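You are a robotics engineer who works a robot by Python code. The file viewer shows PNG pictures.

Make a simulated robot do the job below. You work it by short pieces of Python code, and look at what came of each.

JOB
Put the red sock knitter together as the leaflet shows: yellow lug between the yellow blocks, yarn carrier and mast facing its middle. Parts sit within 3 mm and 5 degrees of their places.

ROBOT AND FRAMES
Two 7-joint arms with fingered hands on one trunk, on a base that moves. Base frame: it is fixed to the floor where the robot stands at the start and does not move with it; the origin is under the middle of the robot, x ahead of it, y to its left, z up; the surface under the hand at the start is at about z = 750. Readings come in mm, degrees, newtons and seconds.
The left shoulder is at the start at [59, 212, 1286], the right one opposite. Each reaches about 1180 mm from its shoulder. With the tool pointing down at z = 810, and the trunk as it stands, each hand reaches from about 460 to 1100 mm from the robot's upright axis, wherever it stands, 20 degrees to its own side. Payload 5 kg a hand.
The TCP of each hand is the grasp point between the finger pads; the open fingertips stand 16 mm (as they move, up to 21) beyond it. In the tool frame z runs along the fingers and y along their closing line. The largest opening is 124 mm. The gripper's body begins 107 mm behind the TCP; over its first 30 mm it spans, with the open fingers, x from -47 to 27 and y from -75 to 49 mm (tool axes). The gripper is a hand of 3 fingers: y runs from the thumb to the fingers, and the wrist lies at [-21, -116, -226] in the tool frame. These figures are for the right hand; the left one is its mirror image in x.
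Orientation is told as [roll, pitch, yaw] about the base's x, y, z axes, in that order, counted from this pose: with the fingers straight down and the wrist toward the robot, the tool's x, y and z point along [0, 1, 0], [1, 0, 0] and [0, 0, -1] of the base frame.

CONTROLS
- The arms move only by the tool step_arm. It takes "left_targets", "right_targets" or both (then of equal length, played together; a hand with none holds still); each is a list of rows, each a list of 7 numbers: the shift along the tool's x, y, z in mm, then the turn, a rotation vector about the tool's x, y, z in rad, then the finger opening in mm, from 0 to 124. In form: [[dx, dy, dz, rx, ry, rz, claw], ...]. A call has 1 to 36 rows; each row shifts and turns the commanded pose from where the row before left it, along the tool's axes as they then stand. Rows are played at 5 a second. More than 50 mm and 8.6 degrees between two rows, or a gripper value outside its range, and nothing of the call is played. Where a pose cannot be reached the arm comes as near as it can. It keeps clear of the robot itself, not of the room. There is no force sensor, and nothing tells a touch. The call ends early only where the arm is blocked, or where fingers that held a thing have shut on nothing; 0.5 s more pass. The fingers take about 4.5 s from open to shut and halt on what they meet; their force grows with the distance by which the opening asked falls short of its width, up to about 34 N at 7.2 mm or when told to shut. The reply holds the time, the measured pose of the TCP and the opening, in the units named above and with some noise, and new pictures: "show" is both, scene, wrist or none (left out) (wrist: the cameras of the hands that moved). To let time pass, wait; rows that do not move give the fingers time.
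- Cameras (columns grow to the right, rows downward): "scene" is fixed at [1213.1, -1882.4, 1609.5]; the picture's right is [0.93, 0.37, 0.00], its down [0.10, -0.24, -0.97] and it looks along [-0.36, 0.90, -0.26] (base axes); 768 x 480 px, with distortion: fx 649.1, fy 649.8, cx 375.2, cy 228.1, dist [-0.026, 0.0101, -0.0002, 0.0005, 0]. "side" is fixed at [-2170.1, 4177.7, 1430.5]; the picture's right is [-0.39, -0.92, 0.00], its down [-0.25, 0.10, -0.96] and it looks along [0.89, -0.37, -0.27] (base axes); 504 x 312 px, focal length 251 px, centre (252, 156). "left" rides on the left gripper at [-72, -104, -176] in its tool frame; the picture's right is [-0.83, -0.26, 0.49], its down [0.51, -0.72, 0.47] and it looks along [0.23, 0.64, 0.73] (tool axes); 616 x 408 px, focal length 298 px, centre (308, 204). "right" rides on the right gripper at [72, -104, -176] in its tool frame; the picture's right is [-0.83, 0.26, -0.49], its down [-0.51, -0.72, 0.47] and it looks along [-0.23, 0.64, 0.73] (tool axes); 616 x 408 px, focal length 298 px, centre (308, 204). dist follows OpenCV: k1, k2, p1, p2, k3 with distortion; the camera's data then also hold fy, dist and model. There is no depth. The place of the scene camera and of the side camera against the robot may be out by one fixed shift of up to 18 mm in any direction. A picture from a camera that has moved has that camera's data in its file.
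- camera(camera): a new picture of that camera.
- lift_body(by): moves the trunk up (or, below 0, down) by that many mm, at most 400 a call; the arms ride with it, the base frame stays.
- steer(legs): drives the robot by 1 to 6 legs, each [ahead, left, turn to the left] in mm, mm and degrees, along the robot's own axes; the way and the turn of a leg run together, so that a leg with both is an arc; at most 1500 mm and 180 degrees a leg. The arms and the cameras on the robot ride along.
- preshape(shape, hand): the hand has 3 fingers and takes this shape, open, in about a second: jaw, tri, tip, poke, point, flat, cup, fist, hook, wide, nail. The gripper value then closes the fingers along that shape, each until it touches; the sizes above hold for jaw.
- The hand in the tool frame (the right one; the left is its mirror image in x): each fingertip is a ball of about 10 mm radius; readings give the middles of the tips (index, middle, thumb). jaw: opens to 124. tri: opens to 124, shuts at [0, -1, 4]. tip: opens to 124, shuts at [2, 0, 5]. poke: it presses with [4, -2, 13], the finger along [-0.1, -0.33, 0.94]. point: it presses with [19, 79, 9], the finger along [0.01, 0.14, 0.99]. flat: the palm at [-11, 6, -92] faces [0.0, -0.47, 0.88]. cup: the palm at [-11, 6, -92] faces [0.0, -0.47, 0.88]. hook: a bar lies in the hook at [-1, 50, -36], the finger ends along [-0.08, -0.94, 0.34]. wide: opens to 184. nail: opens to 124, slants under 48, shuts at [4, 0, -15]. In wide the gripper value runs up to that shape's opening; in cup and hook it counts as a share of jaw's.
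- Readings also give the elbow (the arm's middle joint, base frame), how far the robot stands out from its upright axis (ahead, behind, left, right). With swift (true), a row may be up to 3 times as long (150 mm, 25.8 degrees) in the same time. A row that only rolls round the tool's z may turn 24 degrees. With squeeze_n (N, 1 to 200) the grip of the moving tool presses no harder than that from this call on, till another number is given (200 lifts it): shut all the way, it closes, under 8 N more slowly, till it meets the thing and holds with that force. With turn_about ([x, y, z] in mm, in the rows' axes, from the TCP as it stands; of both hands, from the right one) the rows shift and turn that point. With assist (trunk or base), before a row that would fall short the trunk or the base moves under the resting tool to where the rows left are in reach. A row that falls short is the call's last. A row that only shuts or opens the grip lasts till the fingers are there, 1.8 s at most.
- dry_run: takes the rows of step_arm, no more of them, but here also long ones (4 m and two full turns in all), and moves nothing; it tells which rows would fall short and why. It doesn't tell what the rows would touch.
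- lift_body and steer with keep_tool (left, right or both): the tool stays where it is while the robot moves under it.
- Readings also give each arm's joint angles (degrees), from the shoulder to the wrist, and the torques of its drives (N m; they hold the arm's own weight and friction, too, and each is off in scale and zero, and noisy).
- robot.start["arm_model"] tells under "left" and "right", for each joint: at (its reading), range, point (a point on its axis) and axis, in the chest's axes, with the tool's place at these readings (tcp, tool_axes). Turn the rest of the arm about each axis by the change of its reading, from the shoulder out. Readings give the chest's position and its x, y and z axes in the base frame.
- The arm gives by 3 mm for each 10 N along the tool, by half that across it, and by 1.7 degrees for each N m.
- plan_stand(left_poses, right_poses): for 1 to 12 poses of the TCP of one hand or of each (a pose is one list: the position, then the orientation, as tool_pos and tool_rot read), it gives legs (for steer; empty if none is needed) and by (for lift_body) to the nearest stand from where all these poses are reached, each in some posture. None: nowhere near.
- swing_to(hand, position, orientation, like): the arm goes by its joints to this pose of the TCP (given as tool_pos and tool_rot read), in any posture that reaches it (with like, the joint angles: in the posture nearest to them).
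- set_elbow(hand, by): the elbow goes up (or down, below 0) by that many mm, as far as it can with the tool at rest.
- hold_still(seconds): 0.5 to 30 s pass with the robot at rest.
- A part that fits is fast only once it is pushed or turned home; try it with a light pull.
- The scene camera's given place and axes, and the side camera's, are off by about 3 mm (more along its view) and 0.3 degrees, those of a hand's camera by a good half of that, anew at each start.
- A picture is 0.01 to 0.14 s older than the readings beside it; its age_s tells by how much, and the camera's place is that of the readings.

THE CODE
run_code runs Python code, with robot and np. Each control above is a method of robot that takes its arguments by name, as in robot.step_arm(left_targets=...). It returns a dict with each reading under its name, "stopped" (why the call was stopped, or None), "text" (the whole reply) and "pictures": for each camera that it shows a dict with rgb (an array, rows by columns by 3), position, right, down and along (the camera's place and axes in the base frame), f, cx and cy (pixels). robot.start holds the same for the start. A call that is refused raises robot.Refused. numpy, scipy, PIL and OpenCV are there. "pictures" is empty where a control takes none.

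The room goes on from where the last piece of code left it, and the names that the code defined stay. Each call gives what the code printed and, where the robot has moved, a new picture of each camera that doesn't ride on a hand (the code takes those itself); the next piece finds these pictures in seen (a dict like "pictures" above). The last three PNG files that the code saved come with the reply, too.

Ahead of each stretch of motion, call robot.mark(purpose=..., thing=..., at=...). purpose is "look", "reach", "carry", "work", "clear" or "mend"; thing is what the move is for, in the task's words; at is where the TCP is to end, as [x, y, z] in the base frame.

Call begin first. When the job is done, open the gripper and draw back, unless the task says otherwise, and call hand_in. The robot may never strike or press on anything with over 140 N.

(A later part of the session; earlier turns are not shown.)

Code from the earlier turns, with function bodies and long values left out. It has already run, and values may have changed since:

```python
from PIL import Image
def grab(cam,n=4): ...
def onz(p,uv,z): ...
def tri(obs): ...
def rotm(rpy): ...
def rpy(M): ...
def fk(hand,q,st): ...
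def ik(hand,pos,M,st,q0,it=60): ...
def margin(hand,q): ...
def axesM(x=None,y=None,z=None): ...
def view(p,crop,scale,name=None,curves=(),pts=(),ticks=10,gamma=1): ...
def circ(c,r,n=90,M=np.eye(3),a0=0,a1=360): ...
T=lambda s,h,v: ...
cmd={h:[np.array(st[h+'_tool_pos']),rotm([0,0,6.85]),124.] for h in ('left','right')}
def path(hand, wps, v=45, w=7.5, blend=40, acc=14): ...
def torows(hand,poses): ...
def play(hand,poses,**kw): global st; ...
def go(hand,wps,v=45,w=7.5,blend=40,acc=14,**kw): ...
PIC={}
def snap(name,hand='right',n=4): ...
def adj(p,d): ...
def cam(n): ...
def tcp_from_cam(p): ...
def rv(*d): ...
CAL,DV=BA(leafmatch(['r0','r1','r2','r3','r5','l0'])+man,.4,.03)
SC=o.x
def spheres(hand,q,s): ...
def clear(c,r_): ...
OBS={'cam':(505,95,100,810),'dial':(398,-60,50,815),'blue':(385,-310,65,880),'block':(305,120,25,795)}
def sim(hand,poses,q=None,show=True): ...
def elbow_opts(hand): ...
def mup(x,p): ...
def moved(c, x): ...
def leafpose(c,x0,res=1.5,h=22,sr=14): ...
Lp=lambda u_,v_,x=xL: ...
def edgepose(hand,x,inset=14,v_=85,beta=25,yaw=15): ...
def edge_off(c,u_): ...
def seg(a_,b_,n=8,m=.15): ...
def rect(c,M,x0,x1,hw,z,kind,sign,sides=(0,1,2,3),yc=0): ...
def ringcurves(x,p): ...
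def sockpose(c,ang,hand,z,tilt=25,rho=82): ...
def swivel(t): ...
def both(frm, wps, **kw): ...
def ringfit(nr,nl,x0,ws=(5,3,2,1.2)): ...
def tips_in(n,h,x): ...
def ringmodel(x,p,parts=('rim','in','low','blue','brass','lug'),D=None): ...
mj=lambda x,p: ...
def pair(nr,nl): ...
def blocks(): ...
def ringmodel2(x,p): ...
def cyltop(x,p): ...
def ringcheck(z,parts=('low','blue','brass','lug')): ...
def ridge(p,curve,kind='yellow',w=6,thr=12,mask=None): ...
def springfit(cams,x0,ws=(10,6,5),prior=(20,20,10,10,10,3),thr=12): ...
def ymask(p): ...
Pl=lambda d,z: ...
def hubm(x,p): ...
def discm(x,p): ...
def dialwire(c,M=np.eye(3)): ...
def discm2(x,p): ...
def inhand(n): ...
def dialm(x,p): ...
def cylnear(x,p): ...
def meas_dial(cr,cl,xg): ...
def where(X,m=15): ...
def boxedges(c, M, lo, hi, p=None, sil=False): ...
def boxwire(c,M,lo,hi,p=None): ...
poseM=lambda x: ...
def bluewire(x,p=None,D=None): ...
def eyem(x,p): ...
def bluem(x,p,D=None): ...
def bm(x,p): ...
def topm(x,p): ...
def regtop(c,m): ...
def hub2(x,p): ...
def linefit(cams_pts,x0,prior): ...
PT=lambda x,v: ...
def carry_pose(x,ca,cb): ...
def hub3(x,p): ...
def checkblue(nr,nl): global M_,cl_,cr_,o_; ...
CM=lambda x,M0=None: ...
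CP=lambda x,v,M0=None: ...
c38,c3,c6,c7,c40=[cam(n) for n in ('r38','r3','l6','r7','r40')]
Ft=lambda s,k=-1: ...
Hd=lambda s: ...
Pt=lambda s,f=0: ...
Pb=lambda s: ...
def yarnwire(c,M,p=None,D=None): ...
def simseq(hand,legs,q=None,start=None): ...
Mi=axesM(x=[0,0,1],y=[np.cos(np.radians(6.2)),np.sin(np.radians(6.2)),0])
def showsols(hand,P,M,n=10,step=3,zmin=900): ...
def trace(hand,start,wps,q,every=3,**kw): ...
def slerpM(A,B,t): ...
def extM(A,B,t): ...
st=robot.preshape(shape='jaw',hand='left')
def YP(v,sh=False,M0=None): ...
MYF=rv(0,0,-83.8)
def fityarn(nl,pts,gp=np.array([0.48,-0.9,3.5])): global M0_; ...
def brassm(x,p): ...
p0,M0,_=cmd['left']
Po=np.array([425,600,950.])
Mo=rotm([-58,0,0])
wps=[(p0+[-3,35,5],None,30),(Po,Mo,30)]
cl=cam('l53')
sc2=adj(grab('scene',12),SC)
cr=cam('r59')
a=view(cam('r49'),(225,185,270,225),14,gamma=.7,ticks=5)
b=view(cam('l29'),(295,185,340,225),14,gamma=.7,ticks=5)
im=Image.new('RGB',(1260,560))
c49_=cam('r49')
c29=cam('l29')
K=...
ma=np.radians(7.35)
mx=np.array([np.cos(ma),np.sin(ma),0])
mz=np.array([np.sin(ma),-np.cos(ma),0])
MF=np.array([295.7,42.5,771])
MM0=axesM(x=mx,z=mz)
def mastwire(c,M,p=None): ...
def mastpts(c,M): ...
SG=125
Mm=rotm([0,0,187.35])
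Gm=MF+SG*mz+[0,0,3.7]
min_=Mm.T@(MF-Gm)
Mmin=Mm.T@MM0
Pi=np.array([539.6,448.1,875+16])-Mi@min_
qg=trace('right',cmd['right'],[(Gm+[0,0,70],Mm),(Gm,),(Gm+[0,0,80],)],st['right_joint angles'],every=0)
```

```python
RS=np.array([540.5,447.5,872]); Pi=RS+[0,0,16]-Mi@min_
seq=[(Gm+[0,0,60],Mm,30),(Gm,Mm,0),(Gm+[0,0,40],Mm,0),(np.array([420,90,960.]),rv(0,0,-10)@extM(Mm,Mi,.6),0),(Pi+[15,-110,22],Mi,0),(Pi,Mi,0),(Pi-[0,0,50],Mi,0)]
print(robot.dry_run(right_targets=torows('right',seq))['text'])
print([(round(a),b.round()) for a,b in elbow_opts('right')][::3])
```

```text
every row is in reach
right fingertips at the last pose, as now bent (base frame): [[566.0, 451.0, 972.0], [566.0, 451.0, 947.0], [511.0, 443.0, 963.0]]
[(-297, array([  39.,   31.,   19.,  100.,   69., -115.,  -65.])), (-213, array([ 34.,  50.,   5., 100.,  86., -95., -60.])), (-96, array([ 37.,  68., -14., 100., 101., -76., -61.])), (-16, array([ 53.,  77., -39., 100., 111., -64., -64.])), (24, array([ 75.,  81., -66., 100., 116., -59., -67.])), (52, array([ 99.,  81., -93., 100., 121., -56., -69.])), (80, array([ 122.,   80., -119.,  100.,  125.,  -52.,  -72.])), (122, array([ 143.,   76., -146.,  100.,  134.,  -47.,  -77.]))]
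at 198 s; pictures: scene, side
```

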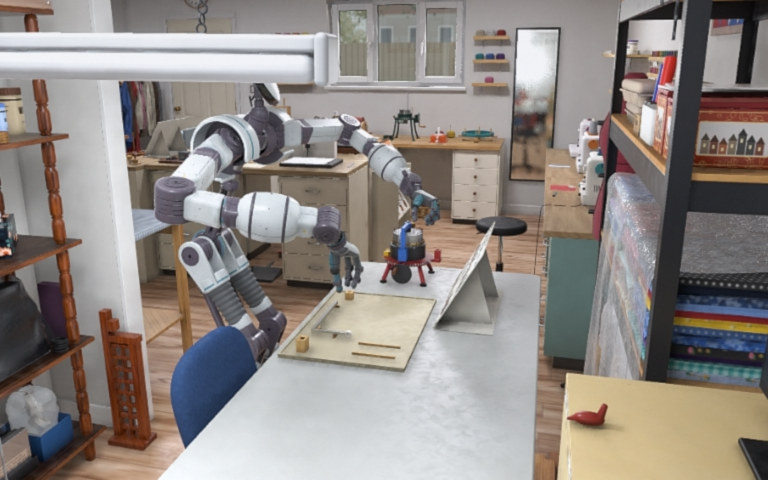

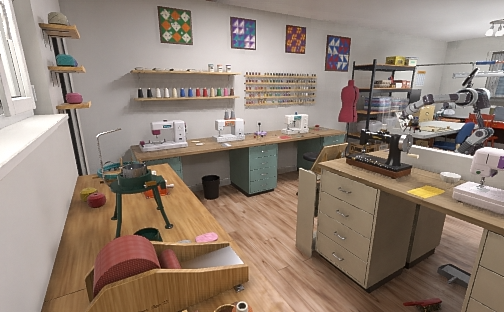

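```python
SG=145; Gm=MF+SG*mz+[0,0,3.7]; min_=Mm.T@(MF-Gm); print(Gm)
robot.mark(purpose='reach',thing='mast',at=Gm.round().tolist())
wps=[(Gm+[0,0,55],Mm,26),(Gm+[0,0,30],Mm,26)]
sim('right',path('right',wps))
go('right',wps,w=8.2)
snap('r60'); cr=cam('r60')
view(cr,(0,0,616,408),2,'b.png',ticks=50,curves=mastwire(MF,MM0,cr))
```

```text
[ 314.25 -101.31  774.7 ]
q [  65.89   62.49  -61.1   101.68   89.32 -110.69 -142.41] margin 4 elbow [  85.29 -334.9  1116.08] wrist [ 426.24  -65.36 1030.26]
   {('tips', 'table'): (33, 17)}
right t 201.6 stopped None pos [ 314.4 -102.6  806.2] err [ 0.15 -1.29  1.5 ] rot [-0.2, -0.1, -172.3] roterr [0.19 0.13 0.35] w 26.6
   tips [[7.9, 23.4, 4.9], [-16.5, 22.6, 4.2], [-0.5, -25.6, 4.1]] q [72.1, 63.8, -69.3, 101.8, 91.9, -107.7, -142.8] elbow [95.4, -339.3, 1138.0] tau [37.11, 16.07, 14.07, 7.72, 0.67, -1.55, 0.22]
at 202 s; pictures: scene, side, b.png
```

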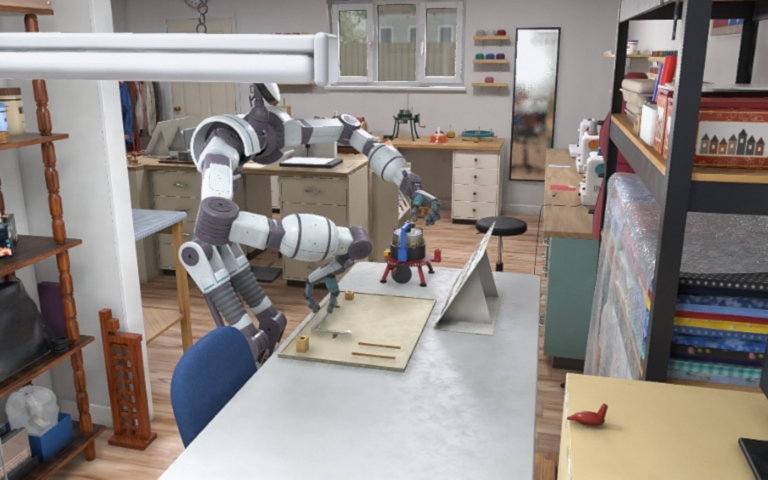

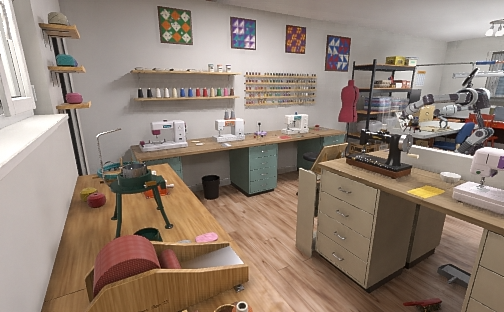

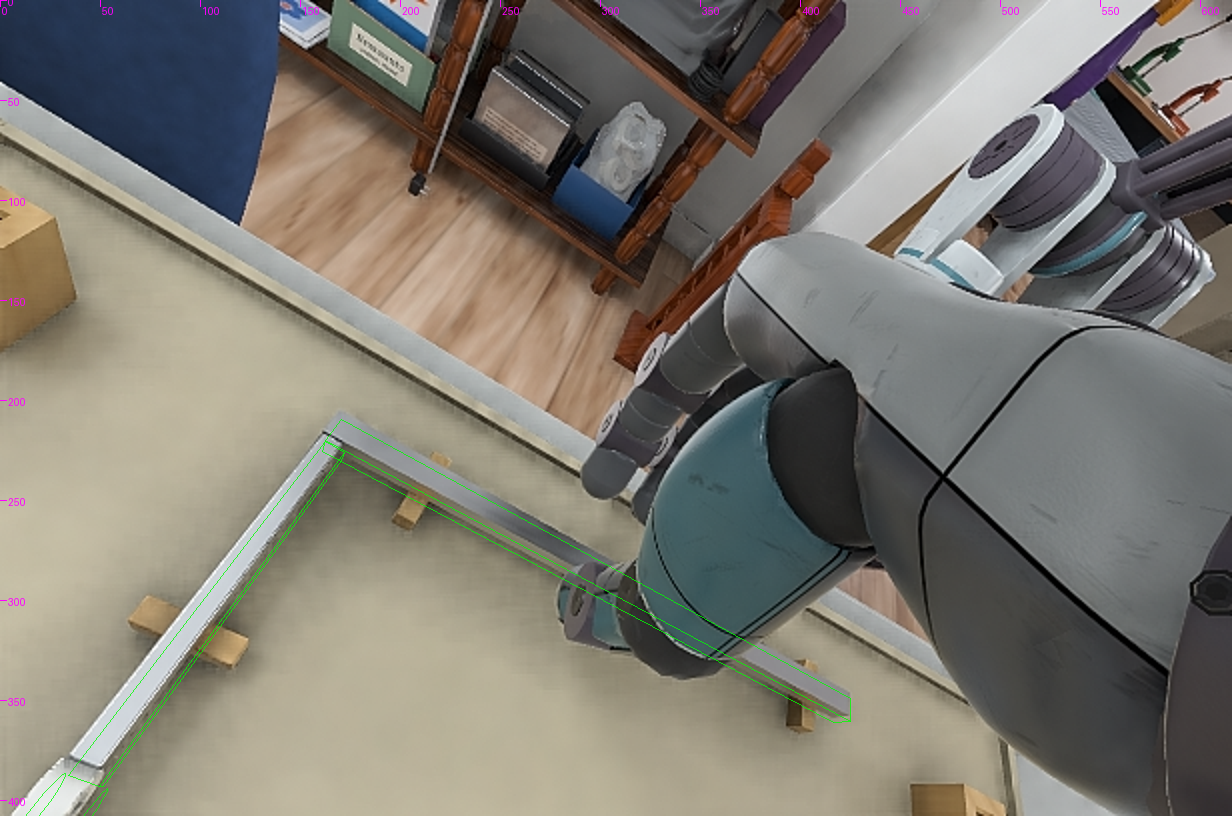

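```python
a=view(cr,(150,195,230,275),8); b=view(cr,(380,310,460,390),8); im=Image.new('RGB',(1280,640)); im.paste(a,(0,0)); im.paste(b,(640,0)); im.save('a.png')
q,M=tcp_from_cam(PIC['r60']); print(q,rpy(M),fk('right',np.array(st['right_joint angles']),st)[0])
print('blue block bottom corner',onz(cr,(38.5,149),758),'was (335.65,-299.44)')
print('carrier block top corners',onz(cr,(455.5,392),786),onz(cr,(481.5,392.5),786),'was (299,101.9)')
sc2=adj(grab('scene',12),SC); view(sc2,(290,270,370,350),12,'c.png',curves=mastwire(MF,MM0,sc2),pts=T(st,'right',st['right_fingertips']))
print(CAL)
```

```text
[ 312.41 -104.49  806.76] [  -0.17   -0.14 -172.25] [ 313.43 -101.12  805.84]
blue block bottom corner [ 333.47 -301.03  758.  ] was (335.65,-299.44)
carrier block top corners [314.27  69.48 786.  ] [299.44 101.36 786.  ] was (299,101.9)
{'right': array([ 1.09,  0.13, -1.14, -0.03, -0.1 , -0.12]), 'left': array([-0.82,  1.09,  1.92, -0.26,  0.22, -0.05])}
at 202 s; pictures: a.png, c.png
```

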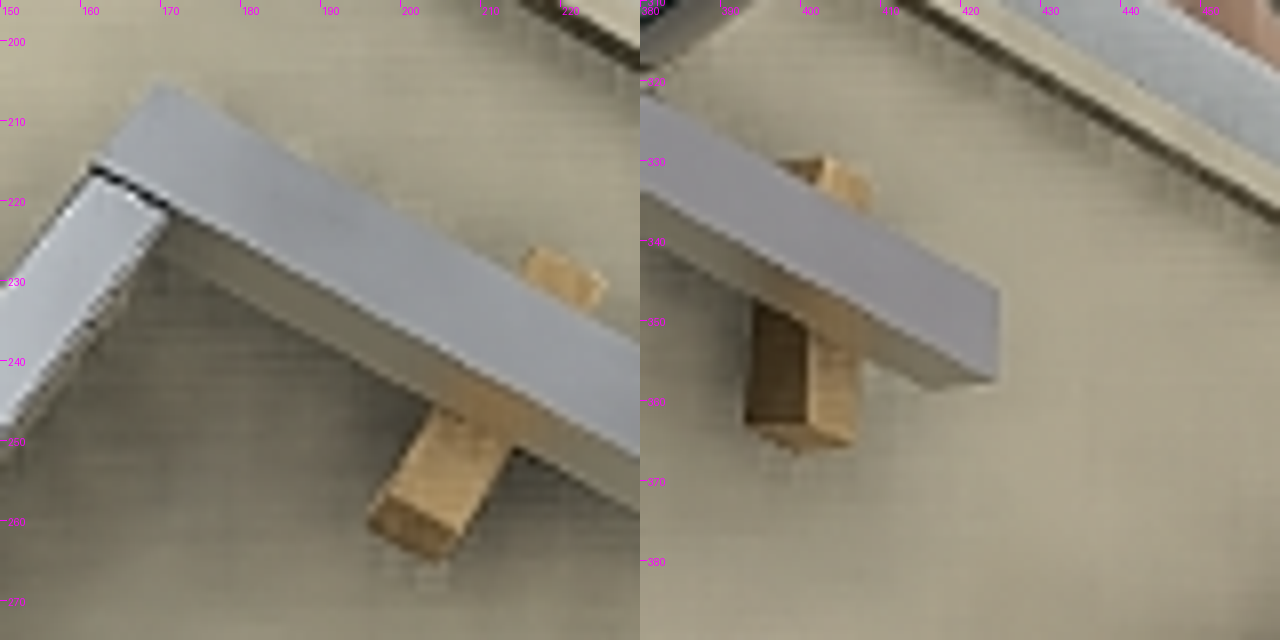

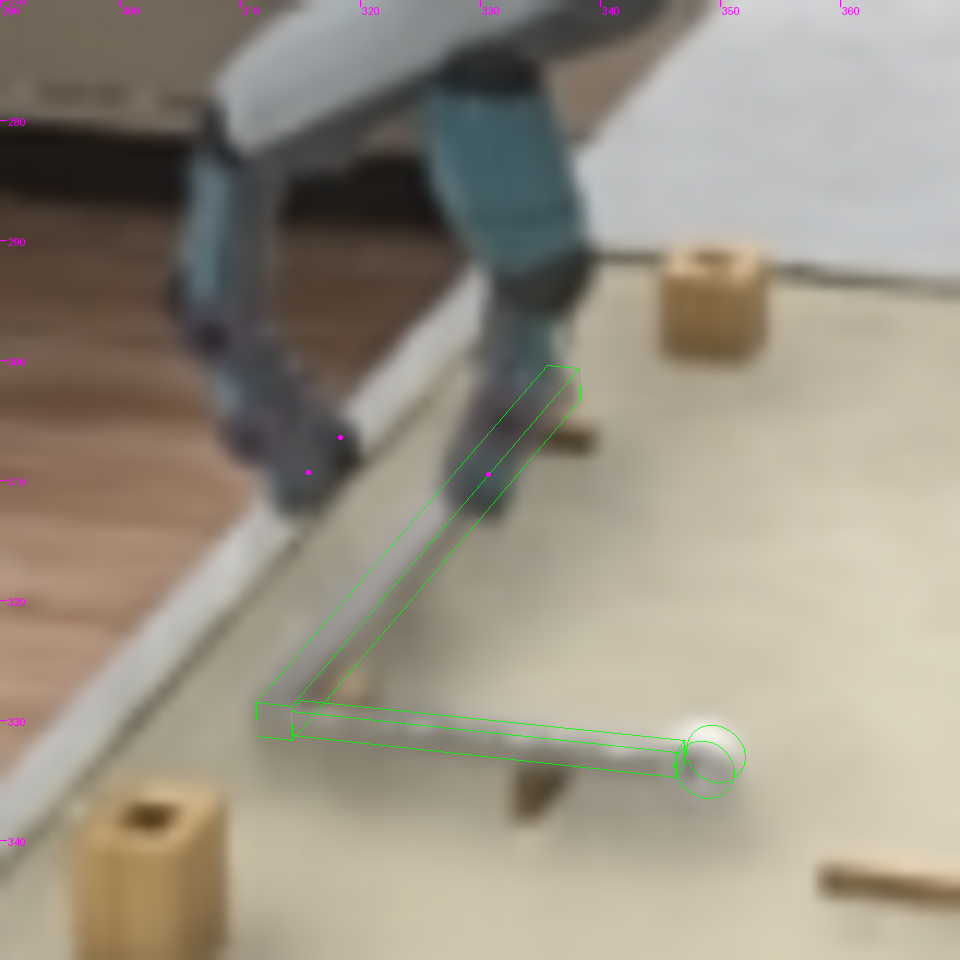

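```python
Q=[onz(cr,uv,776.3) for uv in [(170.3,204.8),(161,215.3),(425,346.3),(424.6,357.6)]]; print(Q)
top=(Q[0]+Q[1])/2; ft=(Q[2]+Q[3])/2; a_=M.T@(top-q); b_=M.T@(ft-q); print(a_,b_,np.linalg.norm(top-ft))
yoff=b_[1]+(a_[1]-b_[1])*(-b_[0])/(a_[0]-b_[0]); print('y at grip',yoff)
Gc=Gm+Mm@[0,yoff+0.9,0]+[0,0,-1.0]
go('right',[(Gc,Mm,20)],v=11,acc=5)
snap('r61'); cr=cam('r61')
a=view(cr,(150,160,330,320),6,curves=mastwire(MF,MM0,cr)); a.save('a.png')
sc2=adj(grab('scene',12),SC); view(sc2,(290,280,370,350),12,'c.png',pts=T(st,'right',st['right_fingertips']))
```

```text
[array([ 319.98, -208.09,  776.3 ]), array([ 330.58, -207.28,  776.3 ]), array([288.83,  40.52, 776.3 ]), array([298.75,  41.52, 776.3 ])]
[104.07   1.1   30.16] [-146.61   -1.25   30.89] 250.6887918329339
y at grip 0.12246402600922224
right t 203.1 stopped None pos [ 313.3 -102.4  776.4] err [ 0.06 -0.96  2.7 ] rot [-0.2, -0.1, -172.2] roterr [0.19 0.13 0.45] w 19.3
   tips [[9.5, 18.5, 5.2], [-16.1, 20.4, 5.5], [-0.5, -21.3, 4.2]] q [70.3, 62.5, -69.9, 99.6, 89.9, -105.6, -144.0] elbow [95.8, -334.1, 1125.2] tau [38.25, 16.19, 13.57, 7.53, 0.71, -1.59, 0.25]
at 203 s; pictures: scene, side, a.png, c.png
```

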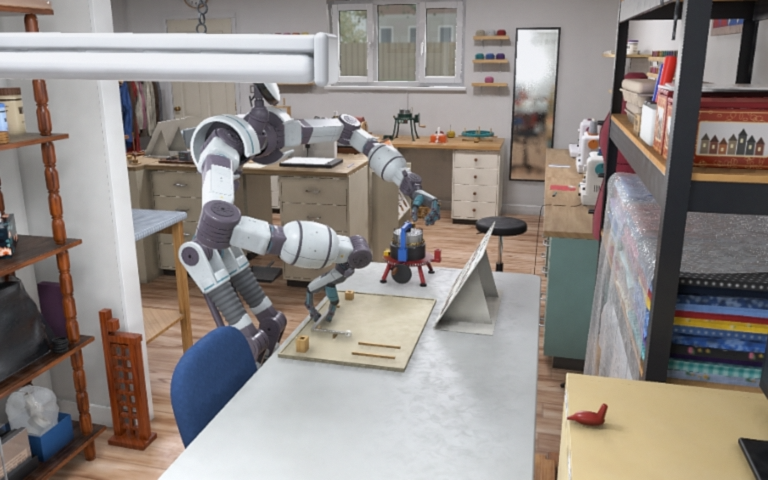

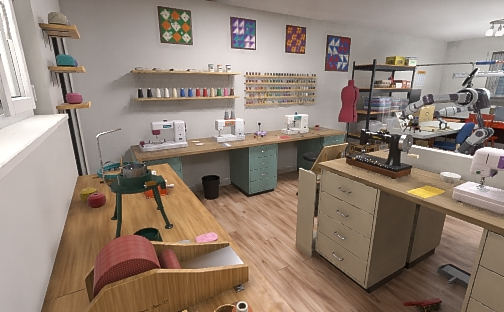

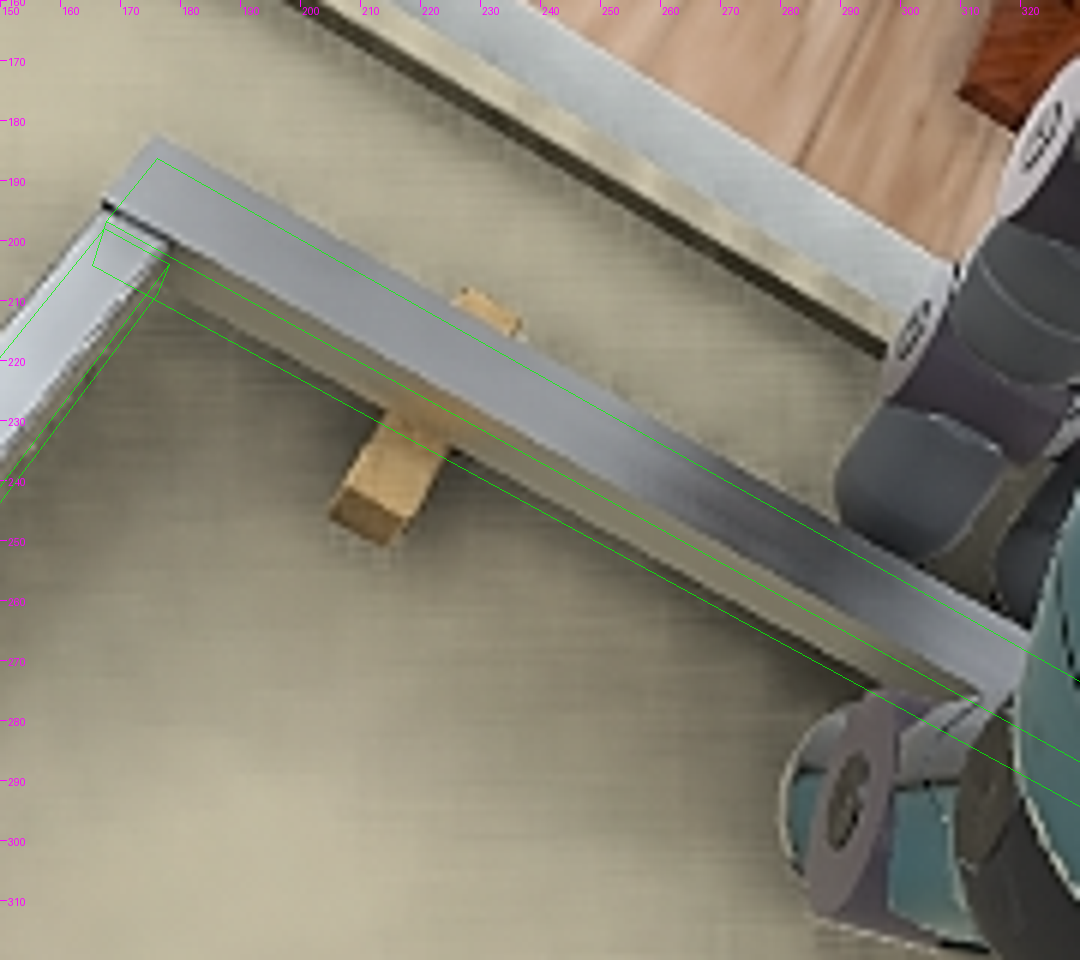

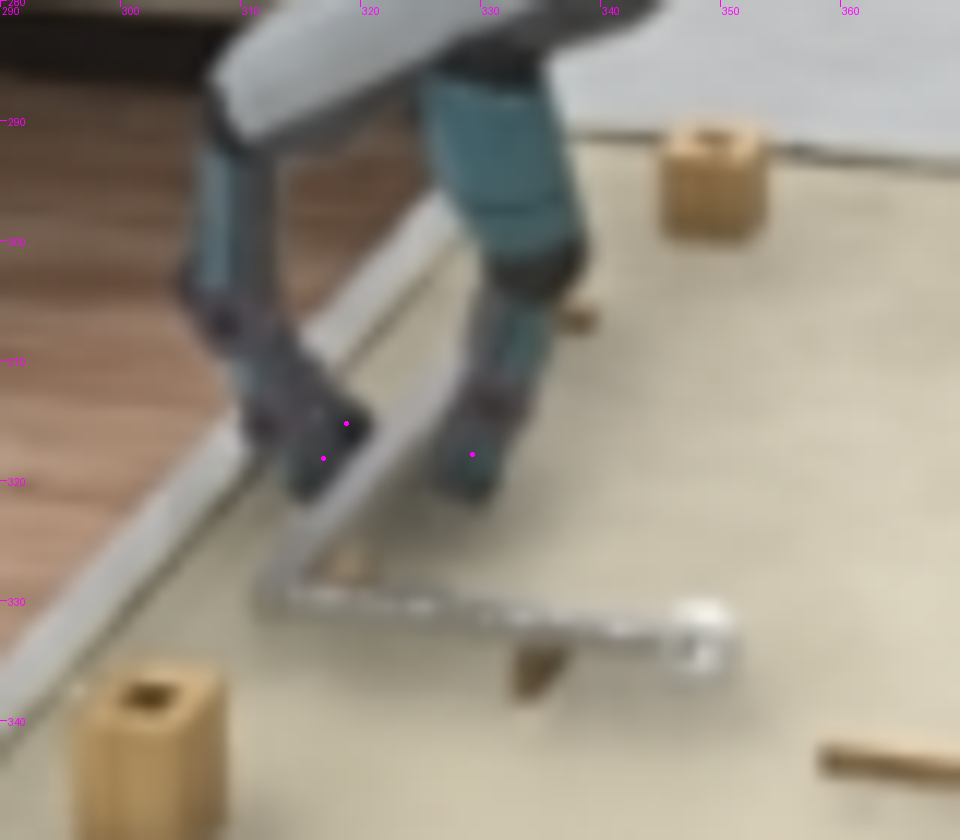

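```python
q,M=tcp_from_cam(PIC['r61']); print(q)
print(tri([(cam('r59'),(121.8,378.3)),(cam('r60'),(170.3,204.8))]),tri([(cam('r59'),(121.8,378.3)),(cr,(176,182.3))]),tri([(cam('r54'),(121.8,378.3)),(cr,(176,182.3))]))
print(tri([(cam('r59'),(137.3,379)),(cr,(166.7,193.3))]))
print(tri([(cam('r60'),(424.6,357.6)),(c40,(64.7,253.3)),(cam('r59'),(200.3,148.3))]))
print(tri([(cam('r60'),(424.6,357.6)),(cam('l44'),(374.5,262.5))]))
for z in (776,778): print(z,[M.T@(onz(cr,uv,z)-q) for uv in [(300,253),(290,263.6)]])
```

```text
[ 312.06 -103.01  774.77]
(array([ 322.47, -206.29,  781.73]), [[0.04, 0.94], [1.0, 0.22]]) (array([ 322.41, -206.03,  779.37]), [[0.03, 0.66], [0.78, 0.19]]) (array([ 320.97, -206.38,  777.17]), [[0.05, 1.04], [1.23, 0.3]])
(array([ 333.17, -204.68,  780.58]), [[0.03, 0.4], [0.51, 0.11]])
(array([300.27,  41.1 , 778.32]), [[1.25, 1.23], [0.75, 0.61], [-0.79, 0.27]])
(array([300.75,  42.23, 777.12]), [[1.05, 2.57], [3.25, -0.39]])
776 [array([ 8.76,  4.99, -1.23]), array([13.2 , -6.38, -1.25])]
778 [array([ 9.47,  3.74, -3.23]), array([13.87, -7.5 , -3.25])]
at 203 s; pictures: none, as the robot has not moved
```

```python
Gc2=Gc+[0,0,1.0]
play('right',[(Gc2,Mm,17),(Gc2,Mm,0)],squeeze_n=24)
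snap('r62')
robot.mark(purpose='carry',thing='mast',at=[540,444,990])
go('right',[(Gc2+[0,0,28],)],v=11,acc=5)
snap('r63'); cr=cam('r63')
a=view(cam('r62'),(0,150,480,408),2.5); b=view(cr,(0,150,480,408),2.5); im=Image.new('RGB',(1200,1290)); im.paste(a,(0,0)); im.paste(b,(0,645)); im.save('a.png')
sc2=adj(grab('scene',12),SC); view(sc2,(290,270,370,350),12,'c.png')
```

```text
right t 204.5 stopped None pos [ 313.7 -102.8  776.5] err [ 0.46 -1.36  1.8 ] rot [-0.2, -0.1, -172.2] roterr [0.19 0.13 0.45] w 5.5
   tips [[7.7, 11.5, 4.4], [-14.9, 12.3, 5.4], [0.5, -12.5, 3.6]] q [70.3, 62.6, -69.9, 99.6, 89.9, -105.7, -144.0] elbow [95.8, -334.1, 1125.2] tau [38.35, 15.72, 13.68, 6.85, 0.66, -1.79, 0.16]
right t 205.8 stopped None pos [ 312.1 -101.8  803.9] err [-1.14 -0.36  1.2 ] rot [-0.2, -0.1, -172.2] roterr [0.19 0.13 0.45] w 4.8
   tips [[9.3, 10.6, 4.7], [-14.9, 12.3, 5.4], [0.5, -12.5, 3.6]] q [71.4, 63.8, -68.6, 101.9, 91.6, -107.7, -142.7] elbow [93.8, -337.4, 1136.7] tau [37.81, 15.23, 13.46, 6.81, 0.74, -1.76, 0.13]
at 206 s; pictures: scene, side, a.png, c.png
```

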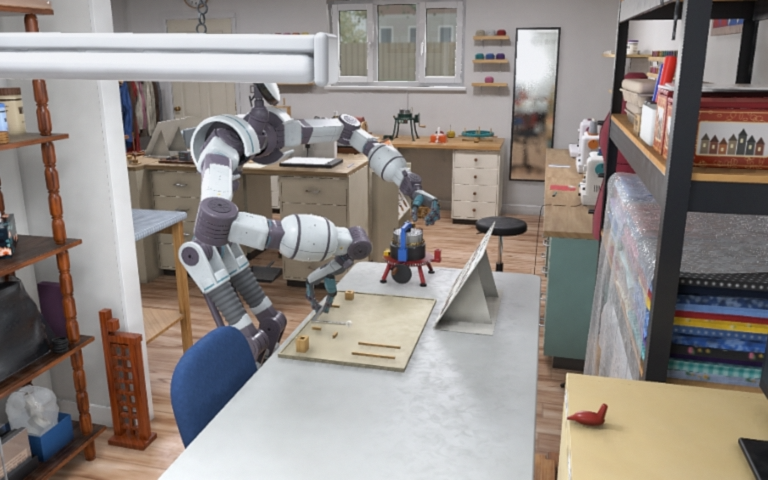

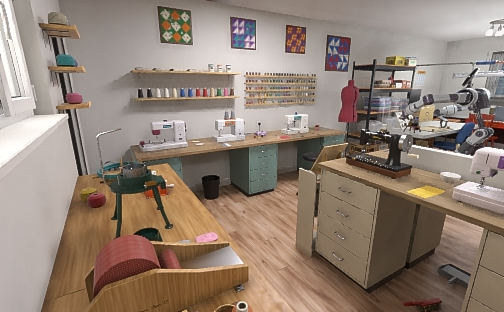

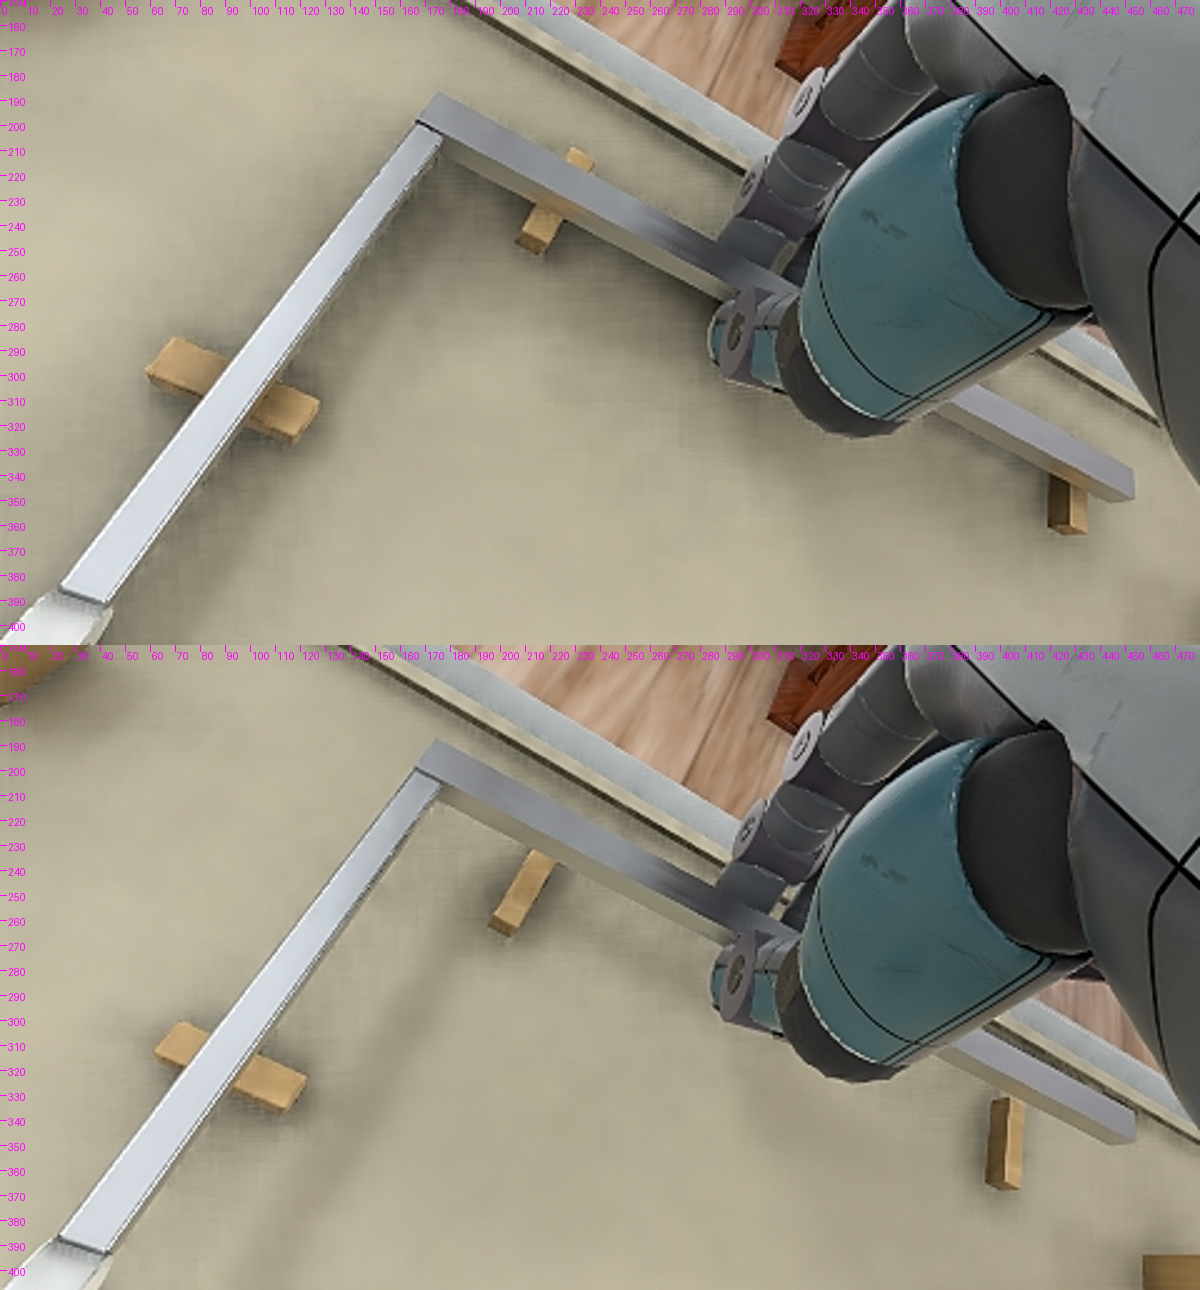

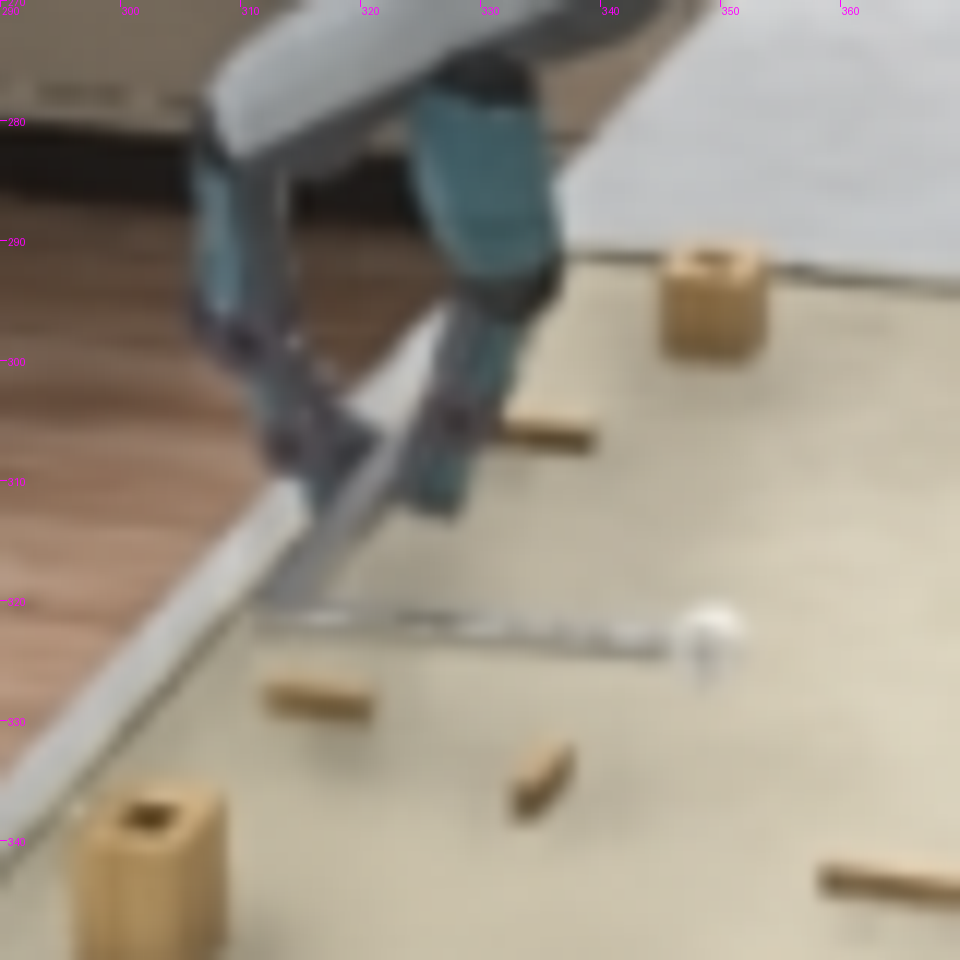

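```python
min_=np.array([-146,-1,3.]); Pi=RS+[0,0,18]-Mi@min_; print(Pi)
def evalpath(wps,**kw):
    ps=path('right',wps,**kw); q=np.array(st['right_joint angles']); mm=99; ms=0; w={}
    for i,(p,M,c) in enumerate(ps):
        qn,e,pts=ik('right',p,M,st,q); ms=max(ms,np.abs(qn-q).max()); q=qn; mm=min(mm,margin('right',q))
        if 0<i<len(ps)-3:
            for X in mastpts(p+M@min_,M@Mmin):
                for k,v in clear(X,6).items(): w[k]=min(w.get(k,999),v)
    k=min(w,key=w.get); return len(ps),round(mm),round(ms),q.round(),k,round(w[k])
p0=cmd['right'][0]
def mk(t1,yw,mid): return [(p0+[12,5,50],extM(Mm,Mi,.06)),(mid,rv(0,0,yw)@extM(Mm,Mi,t1)),(Pi+[22,-110,22],Mi),(Pi+[4,-20,16],Mi),(Pi,Mi)]
for mid in ((440,90,975),(470,40,975),(400,60,980)):
  for t1 in (.6,.8,1):
    for yw in (-20,-10,0,10):
        print(mid,t1,yw,evalpath(mk(t1,yw,mid),v=40,acc=10))
```

```text
[ 541.82  444.63 1036.  ]
(440, 90, 975) 0.6 -20 (31, 0, 10, array([  73.,   35.,  -67.,   95.,  -40.,   -1., -172.]), 'camring', 37)
(440, 90, 975) 0.6 -10 (30, 0, 10, array([  73.,   35.,  -67.,   95.,  -40.,   -1., -172.]), 'camring', 38)
(440, 90, 975) 0.6 0 (30, 0, 9, array([  73.,   35.,  -68.,   95.,  -40.,   -1., -171.]), 'camring', 38)
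(440, 90, 975) 0.6 10 (30, 0, 24, array([  75.,   36.,  -70.,   95.,  -71.,   -3., -139.]), 'camring', 38)
(440, 90, 975) 0.8 -20 (31, 6, 11, array([  73.,   36.,  -68.,   95.,  -51.,   -1., -160.]), 'camring', 37)
(440, 90, 975) 0.8 -10 (32, 3, 9, array([  73.,   36.,  -68.,   95.,  -43.,   -1., -169.]), 'camring', 37)
(440, 90, 975) 0.8 0 (33, 0, 12, array([  73.,   36.,  -68.,   95.,  -46.,   -1., -166.]), 'camring', 37)
(440, 90, 975) 0.8 10 (34, 0, 27, array([  70.,   34.,  -63.,   95., -107.,    3., -107.]), 'camring', 37)
(440, 90, 975) 1 -20 (36, 6, 15, array([  70.,   34.,  -63.,   95., -111.,    2., -102.]), 'camring', 37)
(440, 90, 975) 1 -10 (37, 5, 22, array([  71.,   35.,  -65.,   95., -134.,    1.,  -79.]), 'camring', 37)
(440, 90, 975) 1 0 (38, 1, 35, array([  72.,   35.,  -66.,   95., -156.,    1.,  -57.]), 'camring', 37)
(440, 90, 975) 1 10 (38, 0, 42, array([  72.,   35.,  -66.,   95., -147.,    1.,  -66.]), 'camring', 38)
(470, 40, 975) 0.6 -20 (31, 0, 9, array([  73.,   35.,  -67.,   95.,  -40.,   -1., -172.]), 'camring', 37)
(470, 40, 975) 0.6 -10 (30, 0, 9, array([  73.,   35.,  -67.,   95.,  -40.,   -1., -172.]), 'camring', 38)
(470, 40, 975) 0.6 0 (30, 0, 16, array([  74.,   36.,  -69.,   95.,  -61.,   -2., -150.]), 'camring', 38)
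(470, 40, 975) 0.6 10 (30, 0, 33, array([  67.,   33.,  -59.,   95., -100.,    5., -116.]), 'camring', 38)
(470, 40, 975) 0.8 -20 (32, 7, 9, array([  73.,   36.,  -68.,   95.,  -50.,   -1., -161.]), 'camring', 37)
(470, 40, 975) 0.8 -10 (33, 2, 11, array([  73.,   36.,  -68.,   95.,  -44.,   -1., -167.]), 'camring', 37)
(470, 40, 975) 0.8 0 (34, 0, 21, array([  67.,   33.,  -59.,   95., -100.,    5., -116.]), 'camring', 37)
(470, 40, 975) 0.8 10 (35, 0, 61, array([  66.,   32.,  -57.,   95.,  -99.,    6., -118.]), 'camring', 37)
(470, 40, 975) 1 -20 (36, 6, 19, array([  71.,   35.,  -64.,   95., -120.,    2.,  -93.]), 'camring', 38)
(470, 40, 975) 1 -10 (37, 3, 26, array([  72.,   35.,  -66.,   95., -144.,    1.,  -69.]), 'camring', 38)
(470, 40, 975) 1 0 (38, 0, 34, array([  72.,   35.,  -66.,   95., -155.,    1.,  -58.]), 'camring', 38)
(470, 40, 975) 1 10 (39, 0, 45, array([  71.,   35.,  -64.,   95., -119.,    2.,  -94.]), 'camring', 38)
(400, 60, 980) 0.6 -20 (31, 0, 10, array([  73.,   35.,  -67.,   95.,  -40.,   -1., -172.]), 'camring', 37)
(400, 60, 980) 0.6 -10 (30, 0, 10, array([  73.,   35.,  -67.,   95.,  -40.,   -1., -172.]), 'camring', 38)
(400, 60, 980) 0.6 0 (30, 0, 9, array([  73.,   35.,  -68.,   95.,  -40.,   -1., -172.]), 'camring', 38)
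(400, 60, 980) 0.6 10 (30, 0, 40, array([  69.,   34.,  -61.,   95., -104.,    3., -111.]), 'camring', 38)
(400, 60, 980) 0.8 -20 (32, 3, 10, array([  74.,   36.,  -68.,   95.,  -54.,   -1., -157.]), 'camring', 37)
(400, 60, 980) 0.8 -10 (33, 4, 10, array([  73.,   36.,  -68.,   95.,  -50.,   -1., -161.]), 'camring', 37)
(400, 60, 980) 0.8 0 (34, 1, 15, array([  73.,   36.,  -68.,   95.,  -52.,   -1., -159.]), 'camring', 37)
(400, 60, 980) 0.8 10 (35, 0, 37, array([  95.,   38.,  -99.,   95.,  -79.,  -20., -116.]), 'camring', 37)
(400, 60, 980) 1 -20 (37, 4, 14, array([  70.,   34.,  -63.,   95., -110.,    2., -104.]), 'camring', 37)
(400, 60, 980) 1 -10 (38, 5, 18, array([  71.,   35.,  -65.,   95., -129.,    1.,  -84.]), 'camring', 37)
(400, 60, 980) 1 0 (39, 2, 25, array([  72.,   35.,  -66.,   95., -149.,    1.,  -64.]), 'camring', 37)
(400, 60, 980) 1 10 (40, 0, 39, array([  72.,   35.,  -66.,   95., -156.,    1.,  -57.]), 'camring', 37)
at 206 s; pictures: none, as the robot has not moved
```

```python
wps=mk(.75,-15,(460,60,975)); print(evalpath(wps,v=40,acc=10,w=8)); sim('right',path('right',wps,v=40,acc=10,w=8))
go('right',wps,v=40,acc=10,w=8)
cr,cl=pair('r64','l54')
view(cr,(0,100,616,408),2,'a.png',ticks=50); view(cl,(250,0,616,300),3,'b.png',ticks=20)
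print([(round(a),b.round()) for a,b in elbow_opts('right')][::3])
```

```text
(30, 0, 8, array([  73.,   35.,  -67.,   95.,  -40.,   -1., -172.]), 'camring', 37)
q [  73.02   35.48  -67.5    95.08  -39.52   -1.02 -172.  ] margin 0 elbow [ 205.16 -160.1  1034.64] wrist [ 451.    207.9  1014.71]
   {('tips', 'table'): (40, 0)}
right t 212.3 stopped None pos [ 540.7  444.2 1037.5] err [-1.12 -0.43  1.5 ] rot [90.0, 0.1, 6.2] roterr [-0.01  0.1   0.  ] w 4.4
   tips [[9.3, 10.6, 4.7], [-14.9, 12.3, 5.4], [0.4, -13.2, 3.1]] q [74.8, 36.0, -69.9, 95.3, -63.9, -2.3, -146.1] elbow [212.2, -165.6, 1045.1] tau [54.72, 3.73, 15.85, 13.5, -0.05, -1.85, -0.03]
[(-6, array([  74.,   36.,  -68.,   95.,  -47.,   -1., -163.])), (7, array([  76.,   36.,  -72.,   95.,  -72.,   -3., -137.])), (78, array([  89.,   38.,  -89.,   95.,  -80.,  -14., -120.])), (180, array([ 106.,   35., -114.,   95.,  -75.,  -29., -111.])), (280, array([ 121.,   25., -138.,   95.,  -68.,  -46., -102.]))]
at 212 s; pictures: scene, side, a.png, b.png
```

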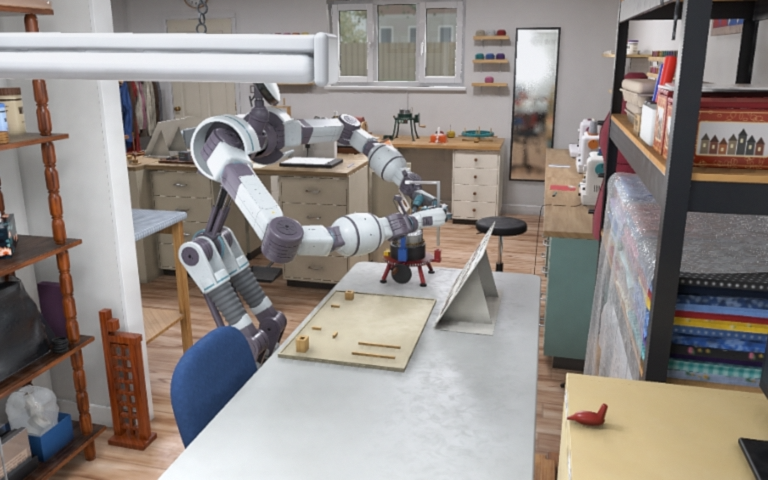

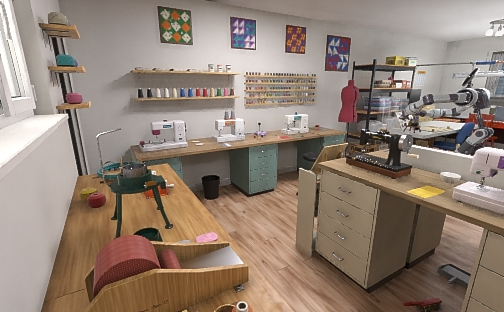

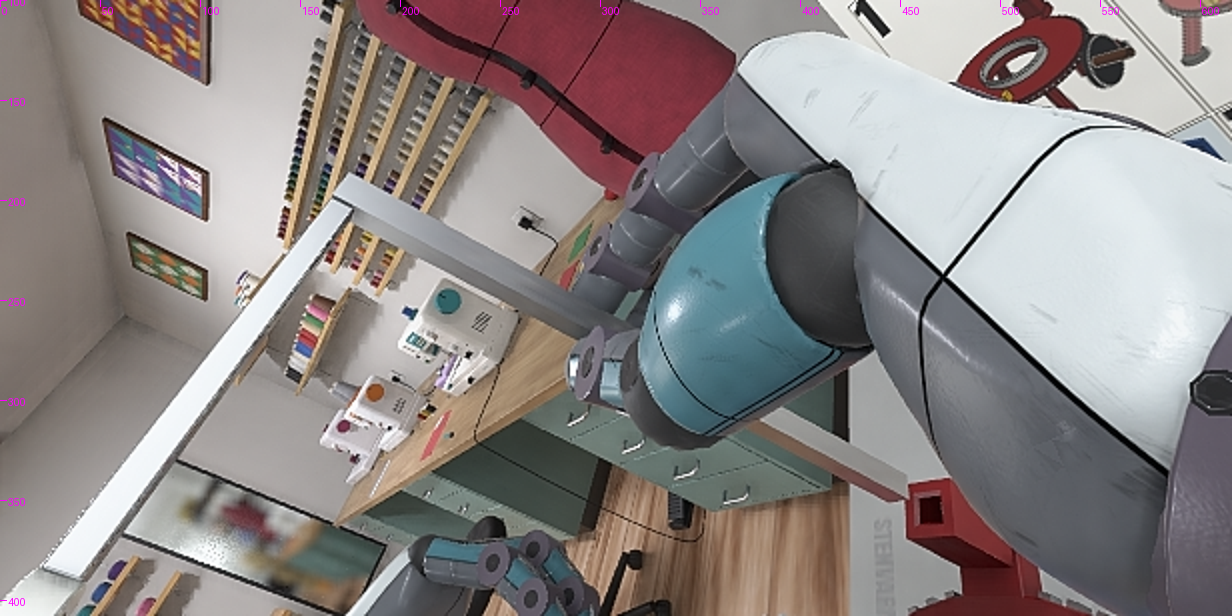

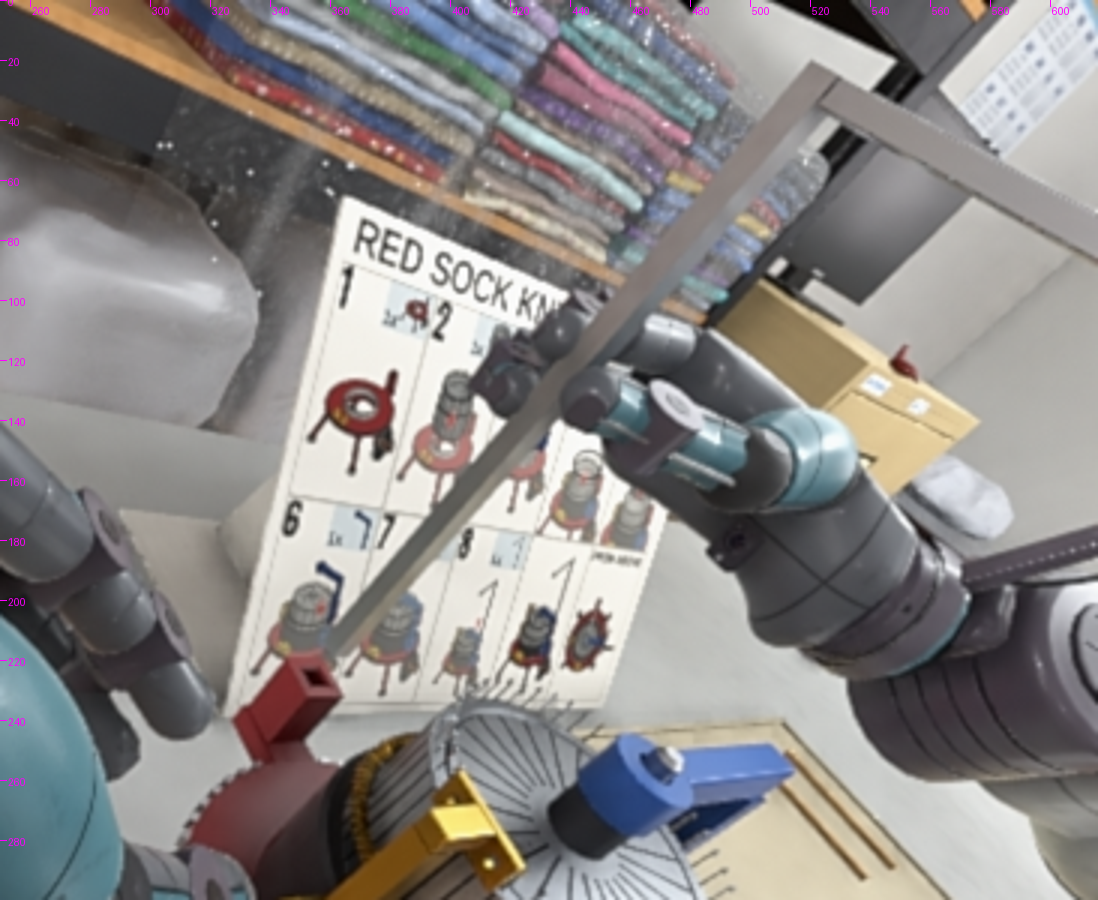

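```python
snap('r64',n=10); snap('l54','left',n=10); cr=cam('r64'); cl=cam('l54')
a=view(cr,(430,320,490,380),14,ticks=5); b=view(cl,(330,190,390,250),14,ticks=5); im=Image.new('RGB',(1680,840)); im.paste(a,(0,0)); im.paste(b,(840,0)); im.save('a.png')
a=view(cr,(155,175,205,225),12,ticks=5); b=view(cl,(495,10,545,60),12,ticks=5); c=view(cr,(10,365,60,408),12,ticks=5); im=Image.new('RGB',(1800,600)); im.paste(a,(0,0)); im.paste(b,(600,0)); im.paste(c,(1200,0)); im.save('b.png')
trace('right',cmd['right'],[(cmd['right'][0]-[0,0,50],)],st['right_joint angles'],every=1,v=5,acc=3)
```

```text
0 [  74.   36.  -68.   95.  -65.   -1. -146.] [ 207. -161. 1037.] 0.0
1 [  72.   35.  -67.   95.  -65.   -1. -147.] [ 203. -158. 1029.] 0.001
2 [  71.   35.  -66.   94.  -66.    0. -147.] [ 198. -156. 1021.] 0.001
3 [  70.   34.  -64.   94.  -67.    1. -148.] [ 194. -153. 1014.] 0.001
4 [  68.   34.  -63.   93.  -67.    2. -149.] [ 189. -150. 1006.] 0.001
5 [  67.   33.  -61.   93.  -67.    3. -149.] [ 185. -146.  998.] 0.001
6 [  66.   32.  -60.   93.  -68.    4. -150.] [ 180. -143.  991.] 0.001
7 [  65.   32.  -59.   92.  -68.    5. -151.] [ 176. -139.  983.] 0.001
8 [  64.   31.  -57.   92.  -68.    5. -152.] [ 171. -136.  976.] 0.001
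9 [  63.   31.  -56.   91.  -68.    6. -153.] [ 167. -132.  970.] 0.001
10 [  62.   30.  -55.   91.  -68.    7. -154.] [ 164. -130.  966.] 0.0
rows 11 min margin 18 max step 1
at 212 s; pictures: a.png, b.png
```

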